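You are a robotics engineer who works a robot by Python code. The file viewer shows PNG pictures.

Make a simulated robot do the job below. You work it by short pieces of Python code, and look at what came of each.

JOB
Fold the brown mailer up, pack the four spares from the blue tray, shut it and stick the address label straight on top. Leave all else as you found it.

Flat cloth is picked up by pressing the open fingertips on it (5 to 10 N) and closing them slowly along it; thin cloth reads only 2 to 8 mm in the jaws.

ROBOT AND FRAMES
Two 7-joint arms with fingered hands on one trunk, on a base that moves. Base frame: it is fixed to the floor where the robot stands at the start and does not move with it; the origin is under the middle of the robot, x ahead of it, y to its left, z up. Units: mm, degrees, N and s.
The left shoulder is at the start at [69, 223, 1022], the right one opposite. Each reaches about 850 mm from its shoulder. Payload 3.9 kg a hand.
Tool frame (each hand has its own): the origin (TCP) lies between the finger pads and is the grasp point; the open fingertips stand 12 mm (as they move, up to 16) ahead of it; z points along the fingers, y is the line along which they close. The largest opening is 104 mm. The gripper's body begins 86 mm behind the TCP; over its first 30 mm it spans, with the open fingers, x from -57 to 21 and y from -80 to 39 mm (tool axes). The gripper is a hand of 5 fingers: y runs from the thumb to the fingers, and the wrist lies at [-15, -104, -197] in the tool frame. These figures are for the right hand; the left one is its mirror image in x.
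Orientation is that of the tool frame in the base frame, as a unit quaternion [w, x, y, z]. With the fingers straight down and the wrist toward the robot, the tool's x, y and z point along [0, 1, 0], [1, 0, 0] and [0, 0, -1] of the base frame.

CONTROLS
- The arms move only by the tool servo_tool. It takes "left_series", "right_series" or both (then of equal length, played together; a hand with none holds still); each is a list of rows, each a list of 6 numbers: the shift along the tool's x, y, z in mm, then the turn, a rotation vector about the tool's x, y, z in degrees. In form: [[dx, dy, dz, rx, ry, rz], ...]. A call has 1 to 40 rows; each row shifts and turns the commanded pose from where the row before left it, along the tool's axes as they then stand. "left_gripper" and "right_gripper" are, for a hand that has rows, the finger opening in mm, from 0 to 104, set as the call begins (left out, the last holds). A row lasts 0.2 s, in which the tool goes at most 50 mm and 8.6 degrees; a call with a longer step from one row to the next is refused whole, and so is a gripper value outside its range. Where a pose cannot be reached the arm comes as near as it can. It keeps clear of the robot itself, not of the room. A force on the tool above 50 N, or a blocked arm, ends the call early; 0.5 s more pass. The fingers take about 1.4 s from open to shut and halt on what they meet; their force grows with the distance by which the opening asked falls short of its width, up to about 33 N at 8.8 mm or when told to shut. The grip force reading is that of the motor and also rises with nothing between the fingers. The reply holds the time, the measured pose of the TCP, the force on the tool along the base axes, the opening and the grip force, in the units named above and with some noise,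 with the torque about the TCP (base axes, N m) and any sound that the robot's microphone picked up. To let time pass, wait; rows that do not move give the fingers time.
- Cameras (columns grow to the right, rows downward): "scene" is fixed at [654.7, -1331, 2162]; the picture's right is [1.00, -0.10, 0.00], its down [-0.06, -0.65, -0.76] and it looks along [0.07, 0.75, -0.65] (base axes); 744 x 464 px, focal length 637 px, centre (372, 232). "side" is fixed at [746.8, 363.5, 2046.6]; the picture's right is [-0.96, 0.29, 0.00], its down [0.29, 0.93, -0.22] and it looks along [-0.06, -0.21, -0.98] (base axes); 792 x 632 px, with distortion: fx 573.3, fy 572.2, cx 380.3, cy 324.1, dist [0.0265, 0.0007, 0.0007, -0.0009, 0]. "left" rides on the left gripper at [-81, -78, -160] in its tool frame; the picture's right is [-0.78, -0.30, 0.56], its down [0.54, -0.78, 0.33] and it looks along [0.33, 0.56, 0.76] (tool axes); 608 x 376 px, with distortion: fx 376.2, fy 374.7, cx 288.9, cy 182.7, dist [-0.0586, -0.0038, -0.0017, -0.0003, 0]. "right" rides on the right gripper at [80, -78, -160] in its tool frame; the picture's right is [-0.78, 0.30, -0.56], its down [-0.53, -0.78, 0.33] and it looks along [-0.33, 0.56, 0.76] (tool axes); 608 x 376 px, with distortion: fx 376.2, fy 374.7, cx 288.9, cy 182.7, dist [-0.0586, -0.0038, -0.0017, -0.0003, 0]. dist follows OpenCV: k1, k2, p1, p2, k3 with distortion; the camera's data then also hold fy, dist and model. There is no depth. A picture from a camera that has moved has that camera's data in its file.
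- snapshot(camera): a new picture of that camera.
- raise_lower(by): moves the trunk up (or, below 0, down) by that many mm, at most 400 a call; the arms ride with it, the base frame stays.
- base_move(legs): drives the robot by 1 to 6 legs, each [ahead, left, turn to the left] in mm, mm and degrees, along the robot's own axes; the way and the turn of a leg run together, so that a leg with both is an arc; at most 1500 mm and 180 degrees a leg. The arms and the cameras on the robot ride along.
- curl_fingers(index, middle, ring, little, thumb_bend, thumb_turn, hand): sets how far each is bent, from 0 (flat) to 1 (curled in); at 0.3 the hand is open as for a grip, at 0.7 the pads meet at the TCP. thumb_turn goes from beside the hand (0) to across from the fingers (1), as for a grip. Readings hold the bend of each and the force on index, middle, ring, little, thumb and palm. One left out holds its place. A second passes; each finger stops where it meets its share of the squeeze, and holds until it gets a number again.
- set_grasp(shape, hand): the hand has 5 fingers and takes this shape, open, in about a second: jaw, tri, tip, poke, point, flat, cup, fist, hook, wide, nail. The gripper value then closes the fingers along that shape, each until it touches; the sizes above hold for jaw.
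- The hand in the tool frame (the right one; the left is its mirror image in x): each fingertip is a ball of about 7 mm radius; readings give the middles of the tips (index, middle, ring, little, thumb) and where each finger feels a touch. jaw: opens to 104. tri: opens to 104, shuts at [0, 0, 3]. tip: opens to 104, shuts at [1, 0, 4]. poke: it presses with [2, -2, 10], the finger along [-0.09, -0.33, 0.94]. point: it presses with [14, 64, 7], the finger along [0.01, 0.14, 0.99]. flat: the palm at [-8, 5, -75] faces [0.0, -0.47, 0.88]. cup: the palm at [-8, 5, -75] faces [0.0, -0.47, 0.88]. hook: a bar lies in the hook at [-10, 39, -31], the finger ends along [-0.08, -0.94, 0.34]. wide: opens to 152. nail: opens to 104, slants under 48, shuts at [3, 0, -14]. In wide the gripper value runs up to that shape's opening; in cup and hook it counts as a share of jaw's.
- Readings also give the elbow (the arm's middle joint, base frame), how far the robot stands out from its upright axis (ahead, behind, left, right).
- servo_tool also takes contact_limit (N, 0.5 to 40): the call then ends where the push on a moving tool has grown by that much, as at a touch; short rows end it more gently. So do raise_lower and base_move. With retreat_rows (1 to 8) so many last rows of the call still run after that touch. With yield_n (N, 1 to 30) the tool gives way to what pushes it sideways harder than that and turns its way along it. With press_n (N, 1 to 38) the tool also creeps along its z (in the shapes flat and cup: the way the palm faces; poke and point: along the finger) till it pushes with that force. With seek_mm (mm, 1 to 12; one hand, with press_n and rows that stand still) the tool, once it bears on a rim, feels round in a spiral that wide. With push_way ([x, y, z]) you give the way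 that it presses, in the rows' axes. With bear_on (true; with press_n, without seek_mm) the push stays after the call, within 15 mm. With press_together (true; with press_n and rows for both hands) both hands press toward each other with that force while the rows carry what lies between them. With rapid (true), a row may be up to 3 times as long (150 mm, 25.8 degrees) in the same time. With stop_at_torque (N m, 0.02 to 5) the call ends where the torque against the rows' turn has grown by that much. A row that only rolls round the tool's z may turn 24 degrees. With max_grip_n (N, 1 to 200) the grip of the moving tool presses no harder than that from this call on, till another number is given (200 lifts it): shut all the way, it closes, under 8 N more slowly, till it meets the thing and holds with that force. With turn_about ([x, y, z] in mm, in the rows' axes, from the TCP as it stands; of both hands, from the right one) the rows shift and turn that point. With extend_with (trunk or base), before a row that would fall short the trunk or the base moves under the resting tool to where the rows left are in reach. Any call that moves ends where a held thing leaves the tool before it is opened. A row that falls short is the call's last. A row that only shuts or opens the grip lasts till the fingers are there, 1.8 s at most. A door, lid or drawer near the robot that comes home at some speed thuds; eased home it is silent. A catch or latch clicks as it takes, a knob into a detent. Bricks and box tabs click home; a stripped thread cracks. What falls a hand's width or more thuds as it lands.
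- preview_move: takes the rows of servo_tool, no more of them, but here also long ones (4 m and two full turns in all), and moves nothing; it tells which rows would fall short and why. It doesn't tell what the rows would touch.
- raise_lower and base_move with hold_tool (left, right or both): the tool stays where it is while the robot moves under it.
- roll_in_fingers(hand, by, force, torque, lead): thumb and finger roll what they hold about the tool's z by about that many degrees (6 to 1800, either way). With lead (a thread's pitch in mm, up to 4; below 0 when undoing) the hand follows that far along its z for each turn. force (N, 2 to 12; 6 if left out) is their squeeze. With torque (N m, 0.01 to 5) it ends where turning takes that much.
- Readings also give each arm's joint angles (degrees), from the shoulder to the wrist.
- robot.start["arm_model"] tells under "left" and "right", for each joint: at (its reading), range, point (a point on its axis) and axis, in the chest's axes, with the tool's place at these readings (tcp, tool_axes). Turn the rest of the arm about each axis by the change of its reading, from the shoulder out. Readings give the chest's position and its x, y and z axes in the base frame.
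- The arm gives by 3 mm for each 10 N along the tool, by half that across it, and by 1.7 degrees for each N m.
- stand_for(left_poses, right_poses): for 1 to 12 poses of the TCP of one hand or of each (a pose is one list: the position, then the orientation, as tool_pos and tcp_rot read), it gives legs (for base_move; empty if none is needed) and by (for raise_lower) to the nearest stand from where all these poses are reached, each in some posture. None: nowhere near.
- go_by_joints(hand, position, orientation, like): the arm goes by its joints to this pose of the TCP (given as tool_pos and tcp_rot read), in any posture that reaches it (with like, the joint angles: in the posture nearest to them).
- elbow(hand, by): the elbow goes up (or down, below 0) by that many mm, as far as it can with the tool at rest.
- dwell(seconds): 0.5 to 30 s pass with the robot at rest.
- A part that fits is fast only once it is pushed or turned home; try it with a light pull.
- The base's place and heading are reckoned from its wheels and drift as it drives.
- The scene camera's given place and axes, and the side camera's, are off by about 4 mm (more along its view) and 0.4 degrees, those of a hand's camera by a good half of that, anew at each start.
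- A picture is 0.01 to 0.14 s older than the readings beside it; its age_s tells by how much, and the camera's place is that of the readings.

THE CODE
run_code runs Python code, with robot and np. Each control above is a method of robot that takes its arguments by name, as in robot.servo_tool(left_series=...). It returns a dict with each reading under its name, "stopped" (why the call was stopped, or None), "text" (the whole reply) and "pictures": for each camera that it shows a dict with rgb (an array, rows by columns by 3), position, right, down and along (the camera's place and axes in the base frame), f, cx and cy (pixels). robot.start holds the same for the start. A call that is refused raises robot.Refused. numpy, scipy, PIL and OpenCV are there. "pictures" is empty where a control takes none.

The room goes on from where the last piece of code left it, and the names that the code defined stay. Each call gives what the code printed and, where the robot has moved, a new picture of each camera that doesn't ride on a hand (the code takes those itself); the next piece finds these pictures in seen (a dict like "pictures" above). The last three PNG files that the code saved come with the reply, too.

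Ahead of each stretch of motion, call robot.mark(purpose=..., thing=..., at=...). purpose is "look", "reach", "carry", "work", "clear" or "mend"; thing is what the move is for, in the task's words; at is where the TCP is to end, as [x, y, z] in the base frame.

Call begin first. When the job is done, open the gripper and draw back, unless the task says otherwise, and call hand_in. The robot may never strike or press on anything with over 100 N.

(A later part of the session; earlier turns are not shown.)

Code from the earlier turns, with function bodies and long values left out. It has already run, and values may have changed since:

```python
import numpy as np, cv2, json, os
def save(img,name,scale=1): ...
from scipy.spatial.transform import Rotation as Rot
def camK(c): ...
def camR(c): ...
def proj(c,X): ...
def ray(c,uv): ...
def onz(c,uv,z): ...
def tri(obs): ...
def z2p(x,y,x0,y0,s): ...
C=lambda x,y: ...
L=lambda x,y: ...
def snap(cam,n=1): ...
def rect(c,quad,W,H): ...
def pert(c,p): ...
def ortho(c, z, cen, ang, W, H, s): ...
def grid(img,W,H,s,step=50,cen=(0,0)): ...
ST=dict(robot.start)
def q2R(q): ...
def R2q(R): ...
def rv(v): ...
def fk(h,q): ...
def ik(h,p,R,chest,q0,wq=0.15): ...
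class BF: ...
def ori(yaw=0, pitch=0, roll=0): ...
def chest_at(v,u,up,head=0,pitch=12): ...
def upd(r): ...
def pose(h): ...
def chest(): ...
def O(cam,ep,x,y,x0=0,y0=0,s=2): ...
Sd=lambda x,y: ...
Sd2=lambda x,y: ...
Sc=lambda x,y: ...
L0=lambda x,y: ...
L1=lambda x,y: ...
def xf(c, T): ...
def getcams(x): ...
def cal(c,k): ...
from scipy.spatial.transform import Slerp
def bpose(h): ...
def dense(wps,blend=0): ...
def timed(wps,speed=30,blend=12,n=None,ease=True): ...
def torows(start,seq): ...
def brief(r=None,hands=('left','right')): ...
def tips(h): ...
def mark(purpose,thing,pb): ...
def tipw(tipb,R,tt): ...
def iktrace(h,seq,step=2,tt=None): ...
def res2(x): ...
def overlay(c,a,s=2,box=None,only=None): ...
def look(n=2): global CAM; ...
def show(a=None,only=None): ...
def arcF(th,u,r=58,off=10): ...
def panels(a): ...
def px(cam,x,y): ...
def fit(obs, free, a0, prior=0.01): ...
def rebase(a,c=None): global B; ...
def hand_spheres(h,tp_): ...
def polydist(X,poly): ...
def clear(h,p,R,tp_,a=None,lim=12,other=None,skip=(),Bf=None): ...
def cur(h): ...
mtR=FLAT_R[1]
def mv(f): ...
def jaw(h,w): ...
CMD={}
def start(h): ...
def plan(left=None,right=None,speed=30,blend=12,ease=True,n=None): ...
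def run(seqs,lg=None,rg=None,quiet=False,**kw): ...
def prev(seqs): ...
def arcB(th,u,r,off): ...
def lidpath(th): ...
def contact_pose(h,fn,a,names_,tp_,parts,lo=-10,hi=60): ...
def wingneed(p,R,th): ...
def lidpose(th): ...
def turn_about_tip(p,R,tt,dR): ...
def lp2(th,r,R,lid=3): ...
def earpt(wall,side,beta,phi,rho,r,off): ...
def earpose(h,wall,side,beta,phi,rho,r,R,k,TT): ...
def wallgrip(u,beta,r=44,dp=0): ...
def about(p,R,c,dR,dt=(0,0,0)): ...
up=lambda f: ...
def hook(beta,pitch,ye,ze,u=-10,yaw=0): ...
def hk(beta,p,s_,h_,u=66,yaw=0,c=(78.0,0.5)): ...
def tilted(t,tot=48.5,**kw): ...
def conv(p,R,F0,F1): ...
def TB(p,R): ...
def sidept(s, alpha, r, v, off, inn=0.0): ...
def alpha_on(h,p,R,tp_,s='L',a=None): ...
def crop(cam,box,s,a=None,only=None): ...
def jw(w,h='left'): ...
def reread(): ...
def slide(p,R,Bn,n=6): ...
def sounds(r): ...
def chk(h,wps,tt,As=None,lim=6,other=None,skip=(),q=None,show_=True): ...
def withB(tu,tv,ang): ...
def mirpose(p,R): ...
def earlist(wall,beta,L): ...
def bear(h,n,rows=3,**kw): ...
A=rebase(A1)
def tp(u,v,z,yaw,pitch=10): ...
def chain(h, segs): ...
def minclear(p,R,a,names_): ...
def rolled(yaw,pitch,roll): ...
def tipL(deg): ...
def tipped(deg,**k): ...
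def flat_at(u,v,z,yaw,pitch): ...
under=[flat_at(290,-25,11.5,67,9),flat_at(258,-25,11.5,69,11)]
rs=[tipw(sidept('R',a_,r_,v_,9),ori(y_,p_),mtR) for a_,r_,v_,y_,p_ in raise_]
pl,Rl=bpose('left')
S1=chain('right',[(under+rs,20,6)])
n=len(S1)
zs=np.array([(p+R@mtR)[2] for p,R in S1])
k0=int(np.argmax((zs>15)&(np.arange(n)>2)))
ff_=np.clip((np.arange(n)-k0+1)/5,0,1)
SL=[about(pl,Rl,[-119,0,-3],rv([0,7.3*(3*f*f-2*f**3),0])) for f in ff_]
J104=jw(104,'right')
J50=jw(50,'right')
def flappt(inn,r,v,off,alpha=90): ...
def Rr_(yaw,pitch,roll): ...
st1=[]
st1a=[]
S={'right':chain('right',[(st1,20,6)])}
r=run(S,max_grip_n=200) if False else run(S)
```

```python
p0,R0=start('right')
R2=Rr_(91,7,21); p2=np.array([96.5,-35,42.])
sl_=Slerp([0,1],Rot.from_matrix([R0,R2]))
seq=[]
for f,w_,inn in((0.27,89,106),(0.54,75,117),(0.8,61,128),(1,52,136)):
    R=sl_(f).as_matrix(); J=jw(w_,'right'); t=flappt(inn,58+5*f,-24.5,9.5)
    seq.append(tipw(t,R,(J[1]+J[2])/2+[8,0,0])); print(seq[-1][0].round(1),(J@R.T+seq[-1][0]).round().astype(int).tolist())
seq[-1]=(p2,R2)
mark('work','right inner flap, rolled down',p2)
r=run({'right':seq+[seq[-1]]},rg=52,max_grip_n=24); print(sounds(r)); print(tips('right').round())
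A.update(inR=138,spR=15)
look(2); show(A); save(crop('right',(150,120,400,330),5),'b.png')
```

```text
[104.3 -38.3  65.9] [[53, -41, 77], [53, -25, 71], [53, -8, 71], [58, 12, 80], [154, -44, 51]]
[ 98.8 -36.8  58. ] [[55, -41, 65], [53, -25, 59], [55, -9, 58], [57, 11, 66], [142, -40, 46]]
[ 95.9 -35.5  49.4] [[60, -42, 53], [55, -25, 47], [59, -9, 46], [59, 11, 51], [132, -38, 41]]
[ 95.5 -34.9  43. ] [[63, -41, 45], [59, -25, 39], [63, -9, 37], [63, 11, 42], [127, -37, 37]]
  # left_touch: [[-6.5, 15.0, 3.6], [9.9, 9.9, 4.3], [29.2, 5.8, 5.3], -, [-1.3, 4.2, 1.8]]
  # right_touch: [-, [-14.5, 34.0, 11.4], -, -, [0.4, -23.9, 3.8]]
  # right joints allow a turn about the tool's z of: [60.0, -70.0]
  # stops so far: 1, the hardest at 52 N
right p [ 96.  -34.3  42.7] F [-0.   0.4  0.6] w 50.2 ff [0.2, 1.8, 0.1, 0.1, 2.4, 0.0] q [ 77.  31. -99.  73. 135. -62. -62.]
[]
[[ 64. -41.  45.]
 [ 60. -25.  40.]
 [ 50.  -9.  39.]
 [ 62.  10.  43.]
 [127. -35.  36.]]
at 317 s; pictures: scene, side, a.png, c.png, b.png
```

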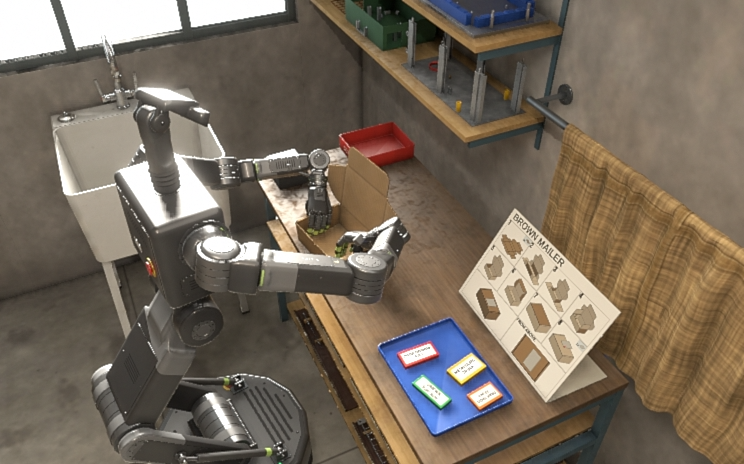

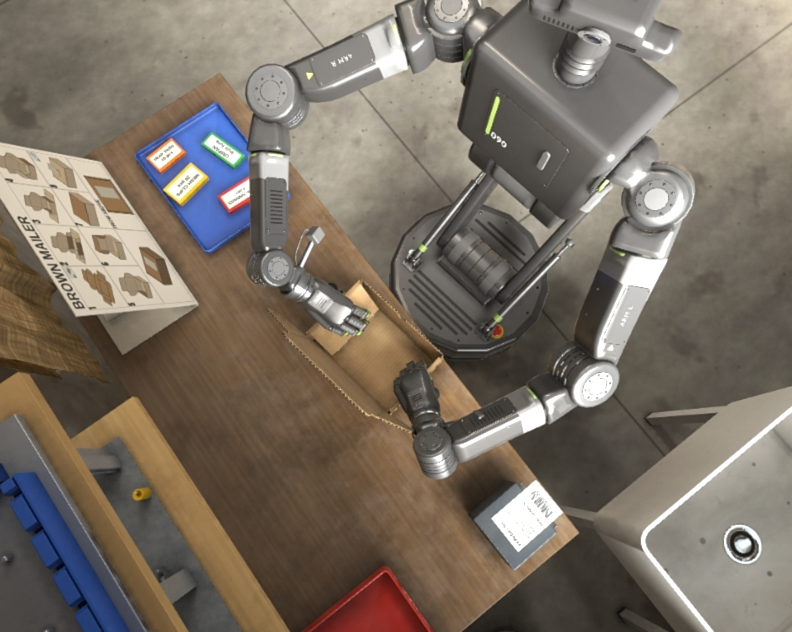

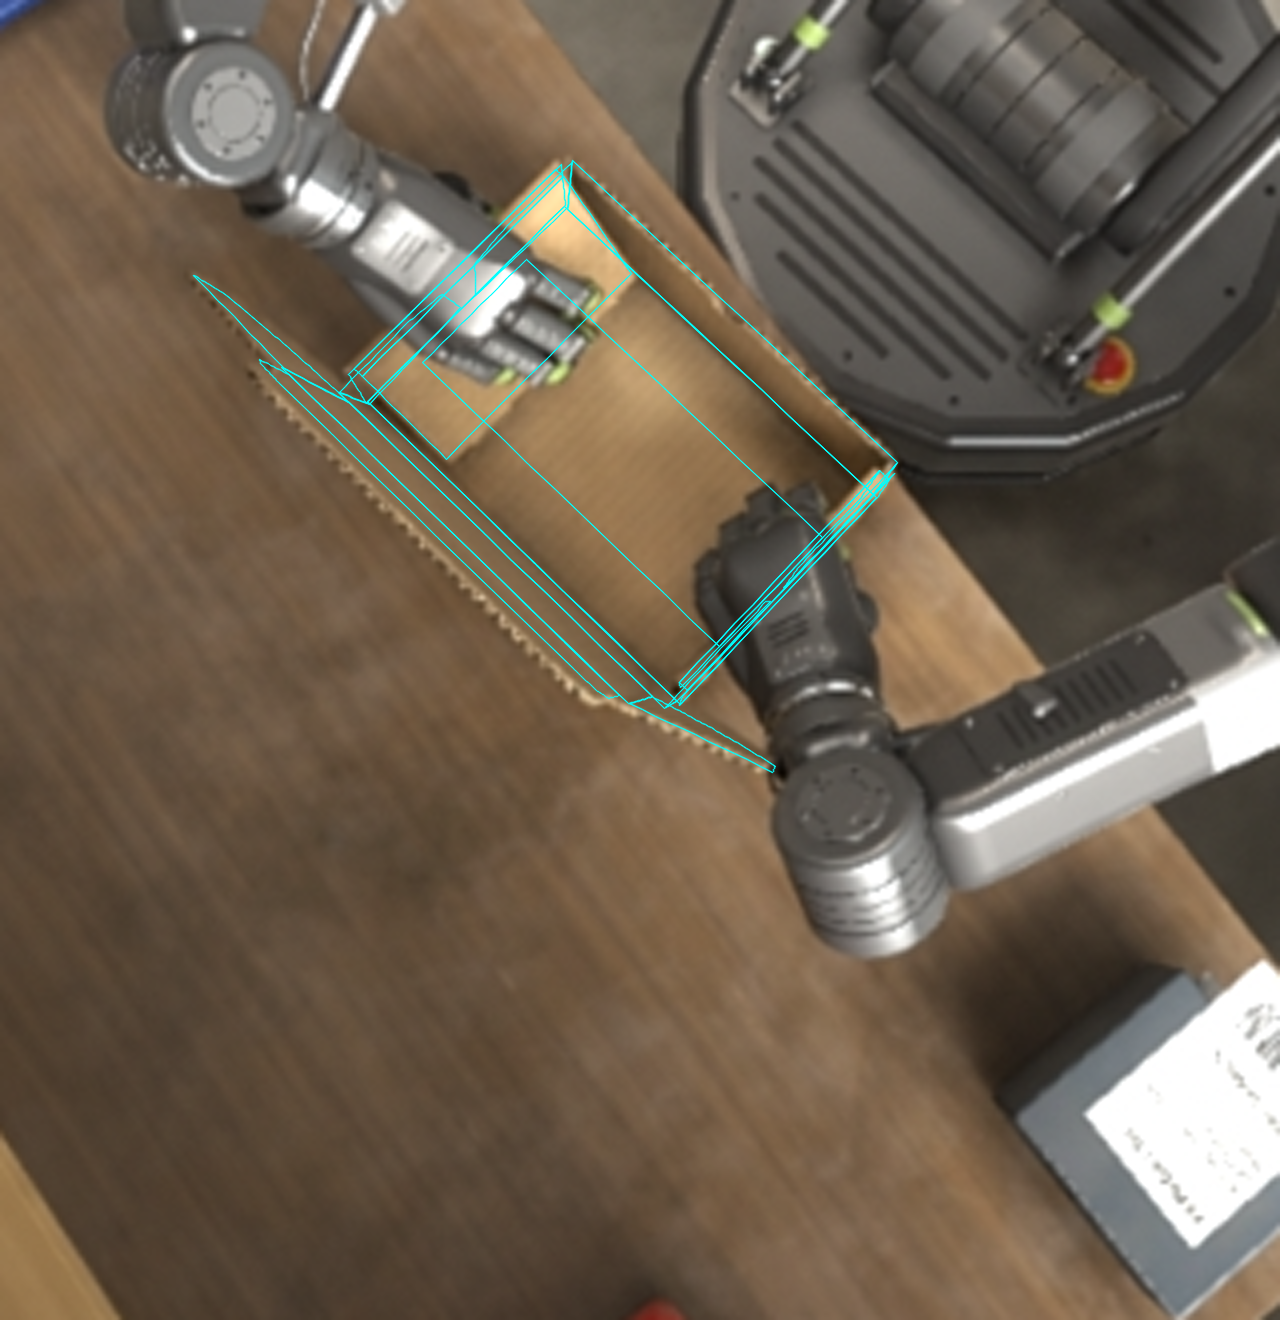

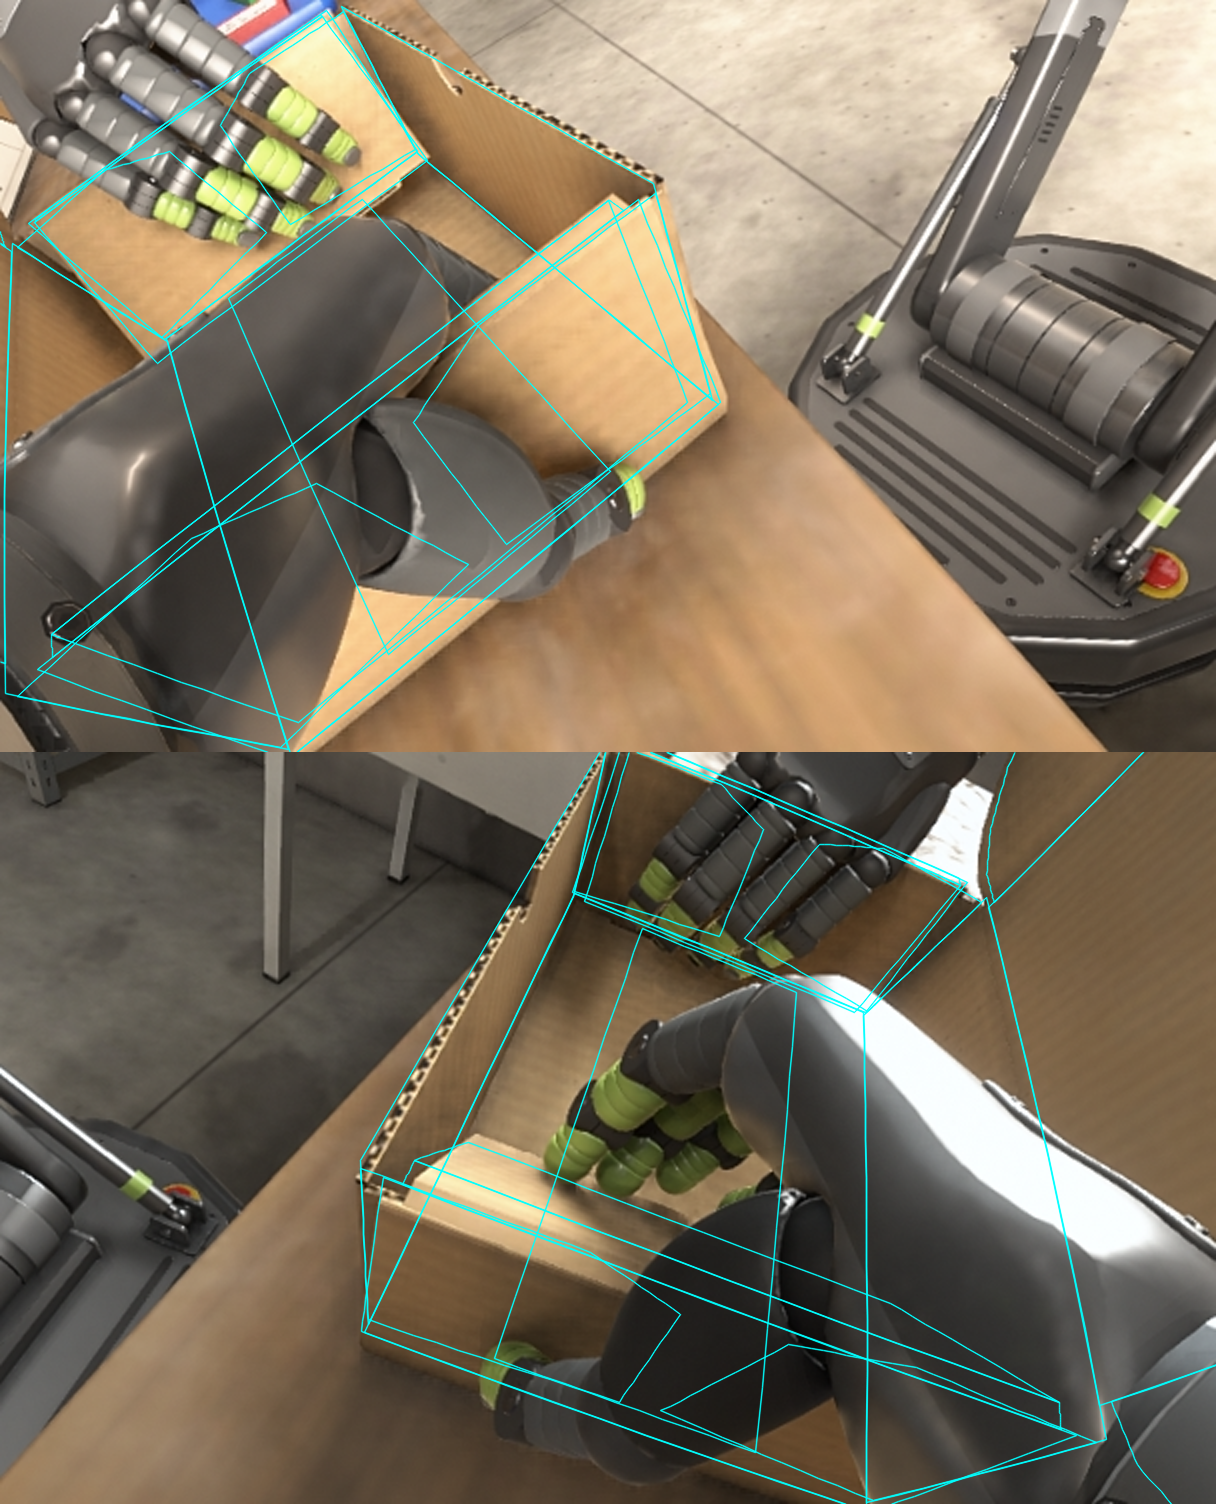

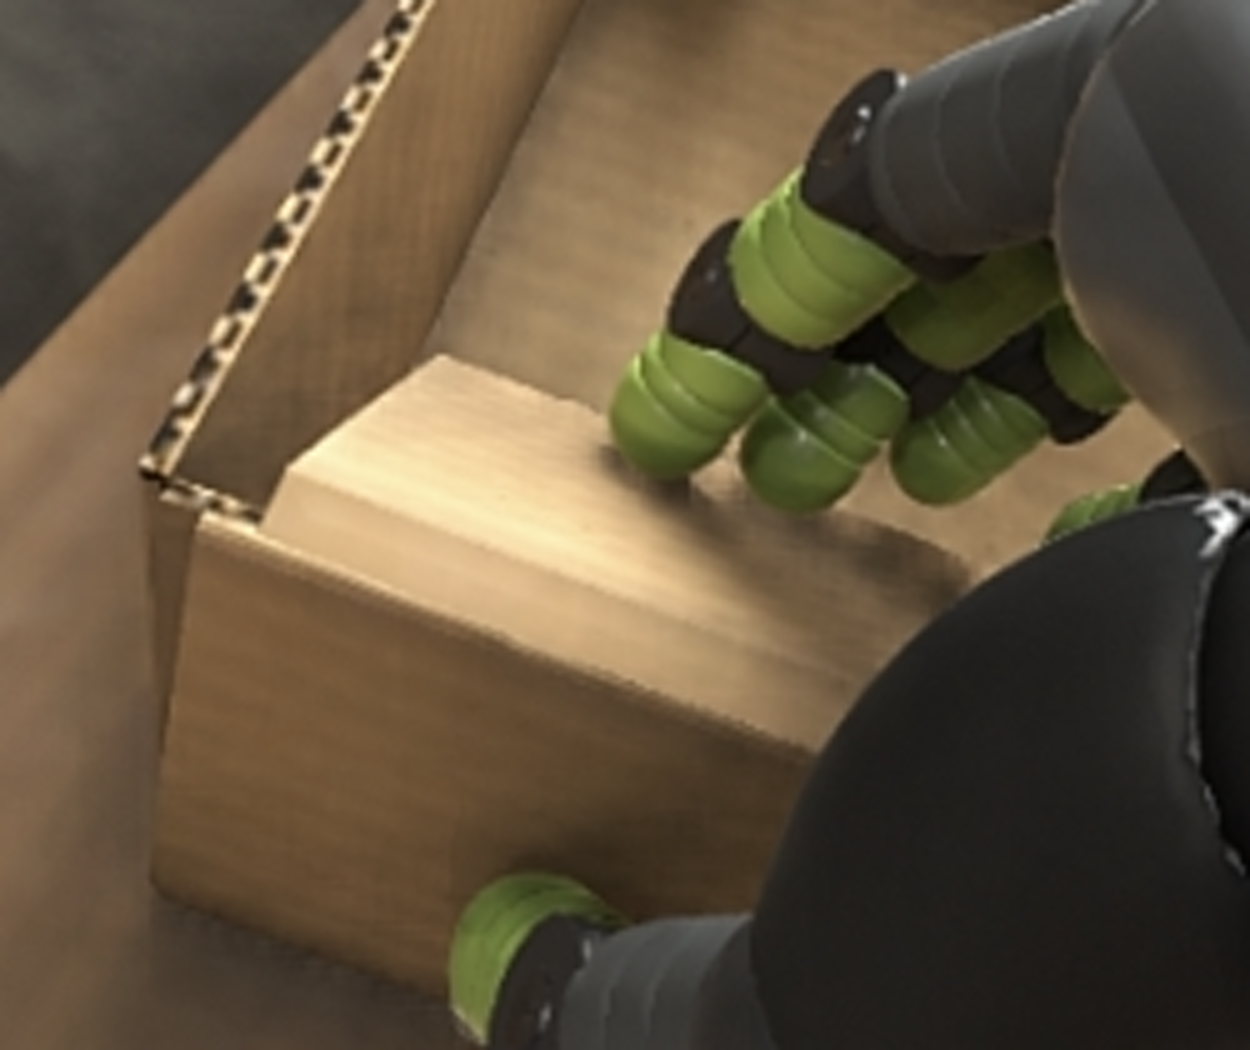

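```python
p0,R0=start('right')
R3=Rr_(93,7,22); p3=np.array([119,-35.5,27.])
sl_=Slerp([0,1],Rot.from_matrix([R0,R3]))
seq=[(p0+(p3-p0)*f,sl_(f).as_matrix()) for f in(0.2,0.45,0.7,0.9,1,1,1)]
mark('work','right inner flap, tabs into slots',p3)
r=run({'right':seq},rg=0,max_grip_n=14); print(sounds(r)); print(tips('right').round())
A.update(inR=180,spR=0)
look(2); show(A); save(crop('right',(150,120,400,330),5),'b.png')
```

```text
right off aim by [-4.5  3.8  2.6]
STOPPED: stopped in row 7 (right hand): the held thing left the tool; the commanded pose is now the measured one
  # left_mean force: [0.68, -1.81, 21.83]
  # left_touch: [[-5.9, 16.0, 3.4], [9.2, 9.8, 2.3], [30.9, 6.0, 5.5], -, [-1.3, 3.8, 1.4]]
  # right_mean force: [-3.67, 5.58, 4.72]
  # right_touch: [[5.3, 15.4, 4.3], [-10.8, 15.3, 3.4], -, -, [1.0, -5.9, 0.9]]
  # right joints allow a turn about the tool's z of: [60.0, -60.0]
  # stops so far: 1, the hardest at 52 N
  # stopped in row 7 (right hand): the held thing left the tool; the commanded pose is now the measured one
right p [114.5 -31.7  29.6] F [-2.2 -0.9  1.2] w 26.9 ff [4.4, 2.7, 0.0, 0.1, 4.5, 0.0] q [ 76.  31. -99.  69. 137. -65. -67.]
[]
[[ 94. -39.  31.]
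 [ 92. -23.  25.]
 [ 78.  -5.  25.]
 [ 83.  12.  29.]
 [126. -32.  27.]]
at 319 s; pictures: scene, side, a.png, c.png, b.png
```

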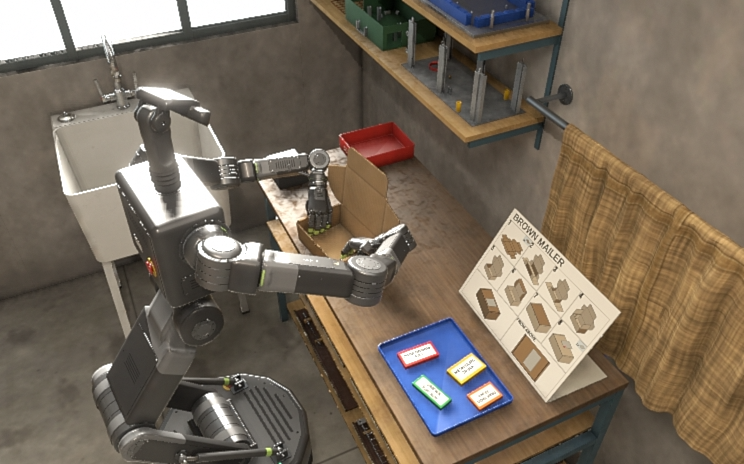

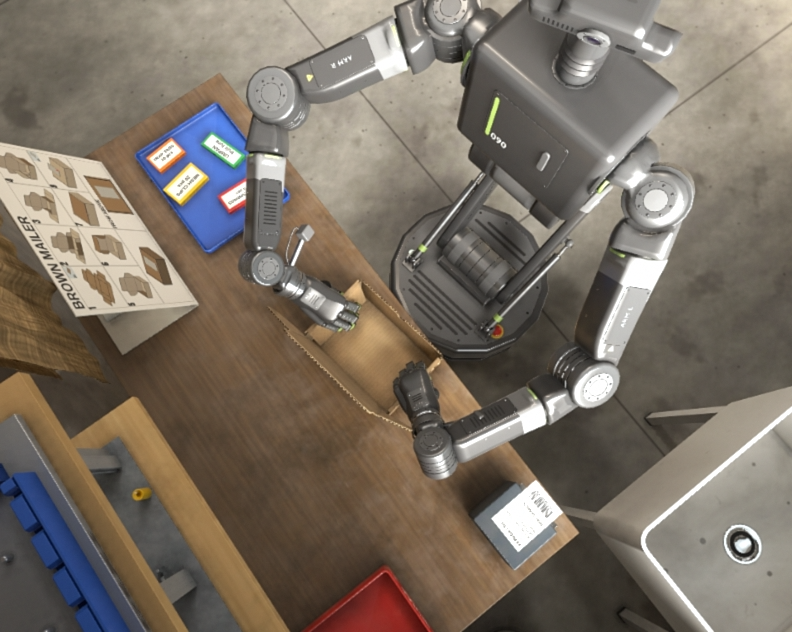

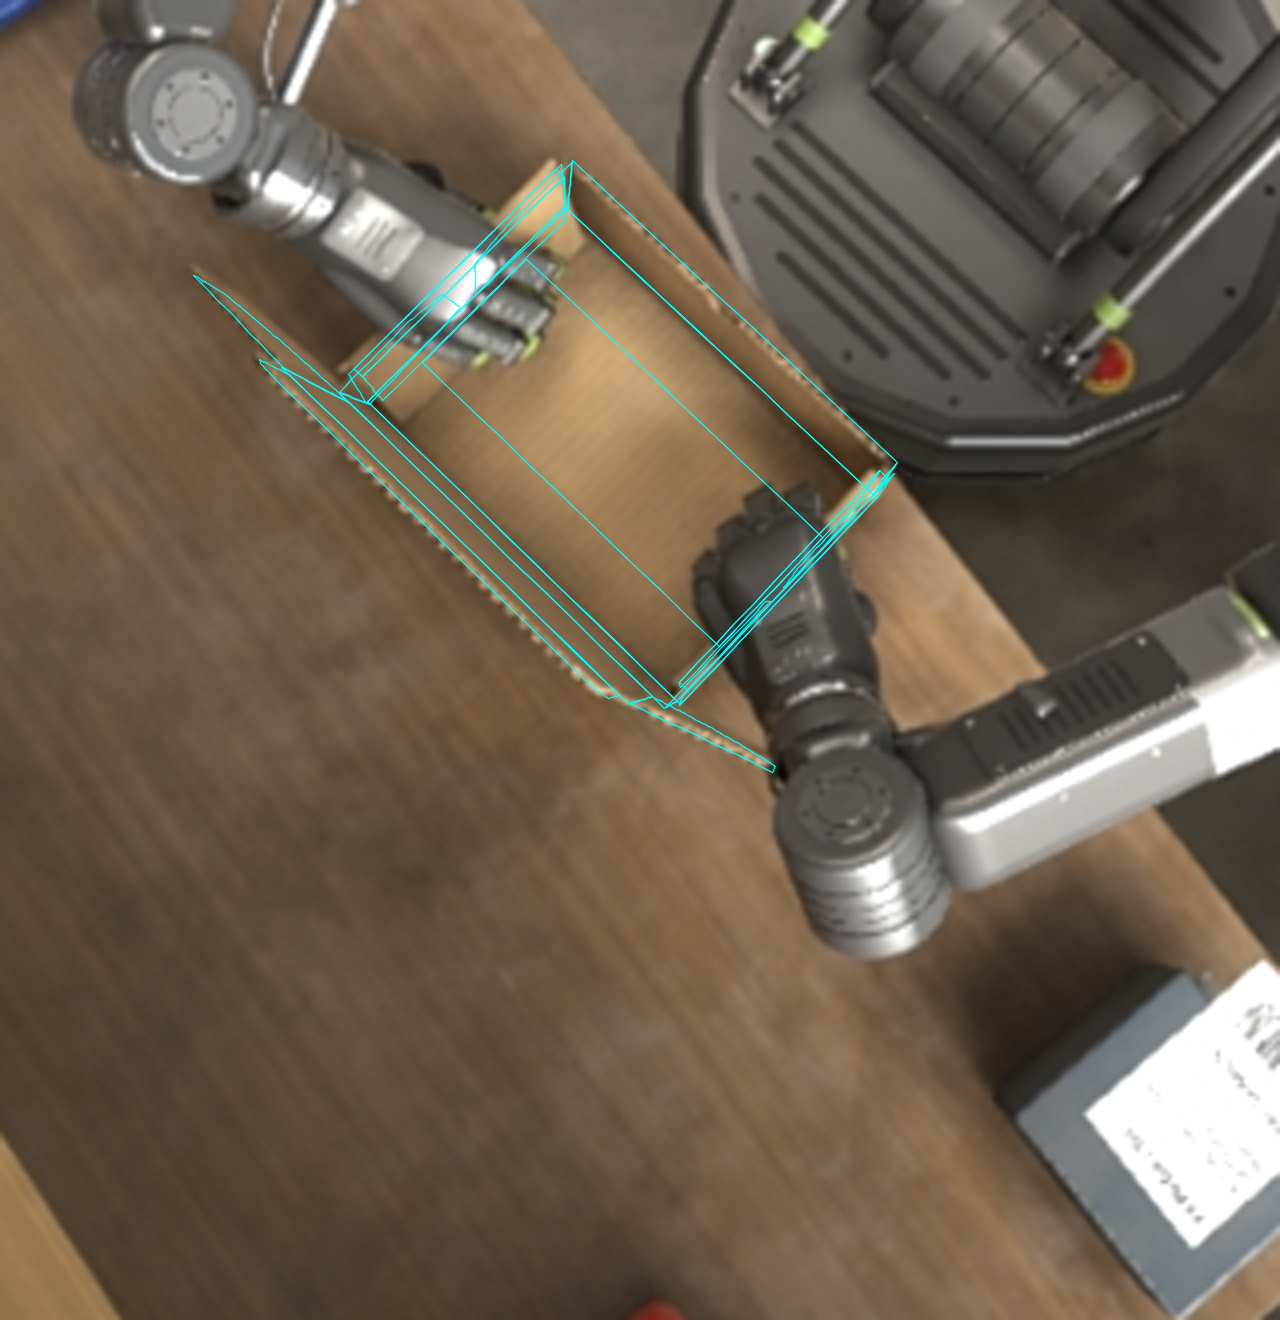

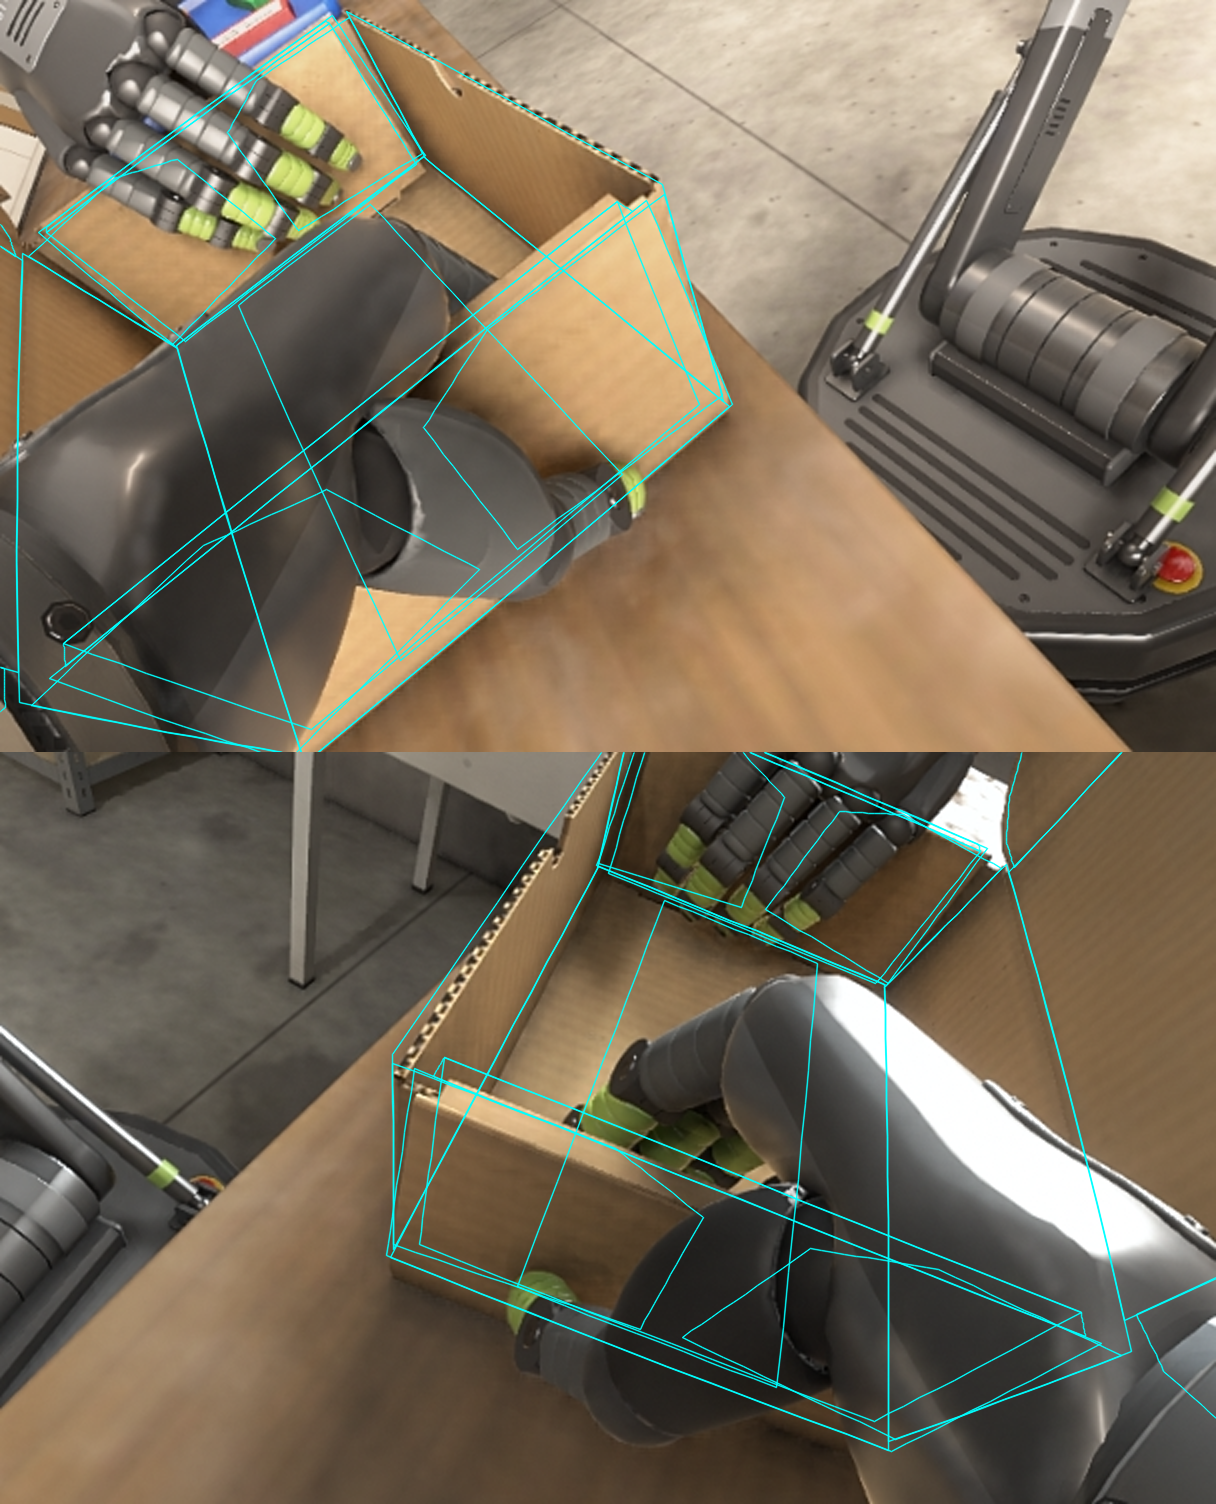

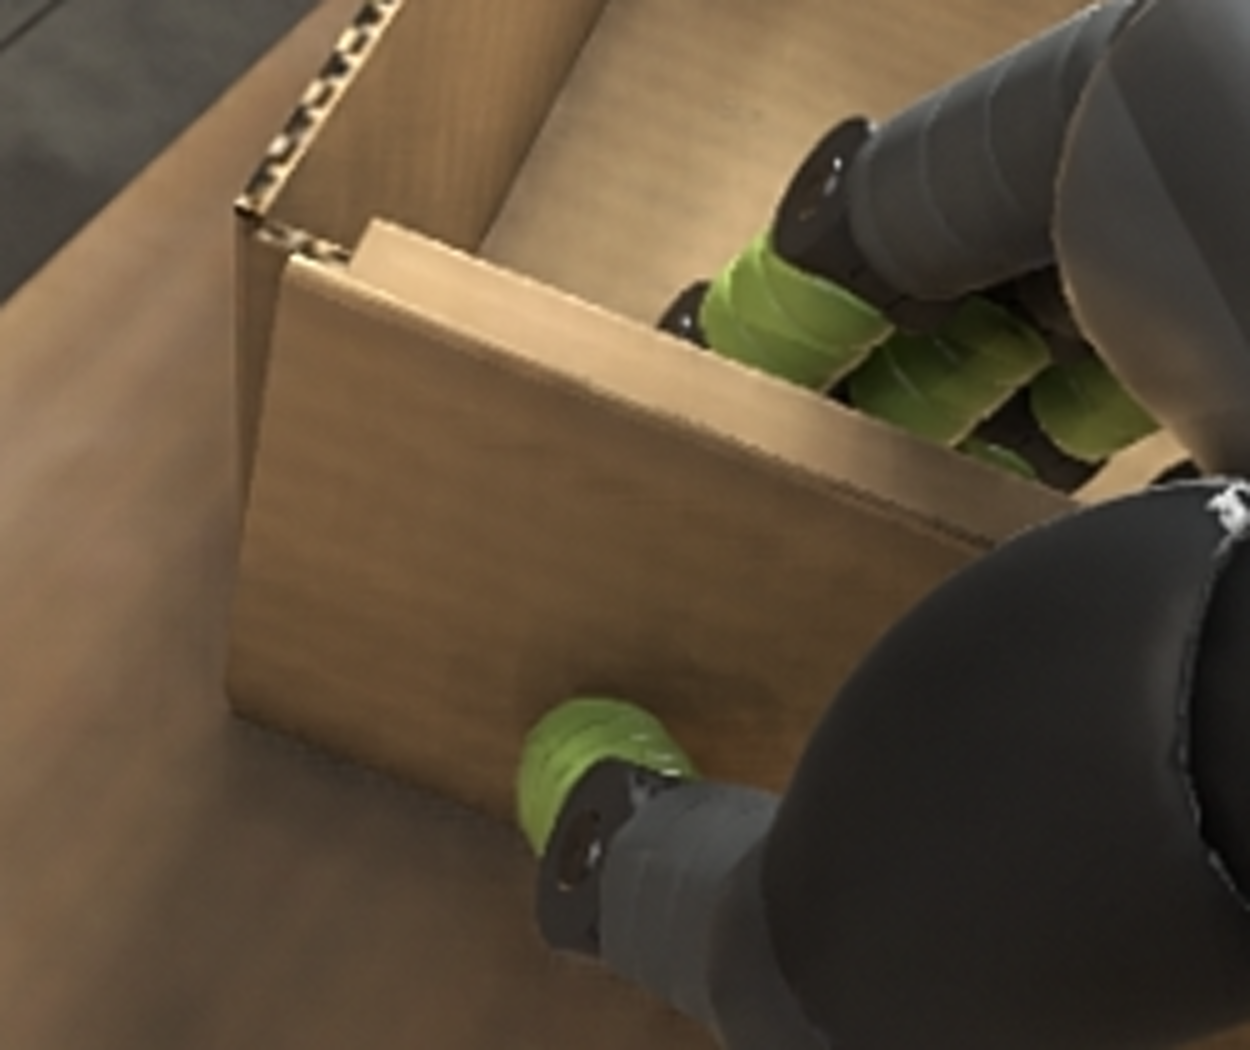

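```python
CMD.pop('right',None)
p0,R0=bpose('right')
seq=[(p0+np.array([4,0,-3.])*f,R0) for f in(0.35,0.7,1,1,1)]
r=run({'right':seq},rg=4,max_grip_n=24); print(sounds(r)); print(tips('right').round())
look(2); show(A); save(crop('right',(150,120,400,330),5),'b.png')
```

```text
right off aim by [-0.8 -0.8  3.6]
  # left_mean force: [2.51, -1.48, 2.17]
  # left_touch: [[-5.3, 15.3, 3.4], [9.6, 10.2, 3.4], [29.4, 6.5, 5.5], -, [-1.2, 4.4, 2.2]]
  # right_mean force: [-1.53, 1.9, 5.29]
  # right_touch: [[5.7, 14.4, 3.2], [-12.5, 14.8, 4.1], -, -, [0.7, -5.0, 1.0]]
  # right joints allow a turn about the tool's z of: [60.0, -60.0]
  # stops so far: 1, the hardest at 52 N
right p [117.7 -32.5  30.2] F [-2.4 -0.6  5.7] w 23.1 ff [12.0, 6.6, 0.1, 0.0, 15.2, 0.1] q [ 75.  31. -98.  69. 137. -65. -67.]
[]
[[ 98. -39.  32.]
 [ 97. -23.  26.]
 [ 93.  -6.  24.]
 [ 92.  11.  28.]
 [128. -34.  28.]]
at 321 s; pictures: scene, side, a.png, c.png, b.png
```

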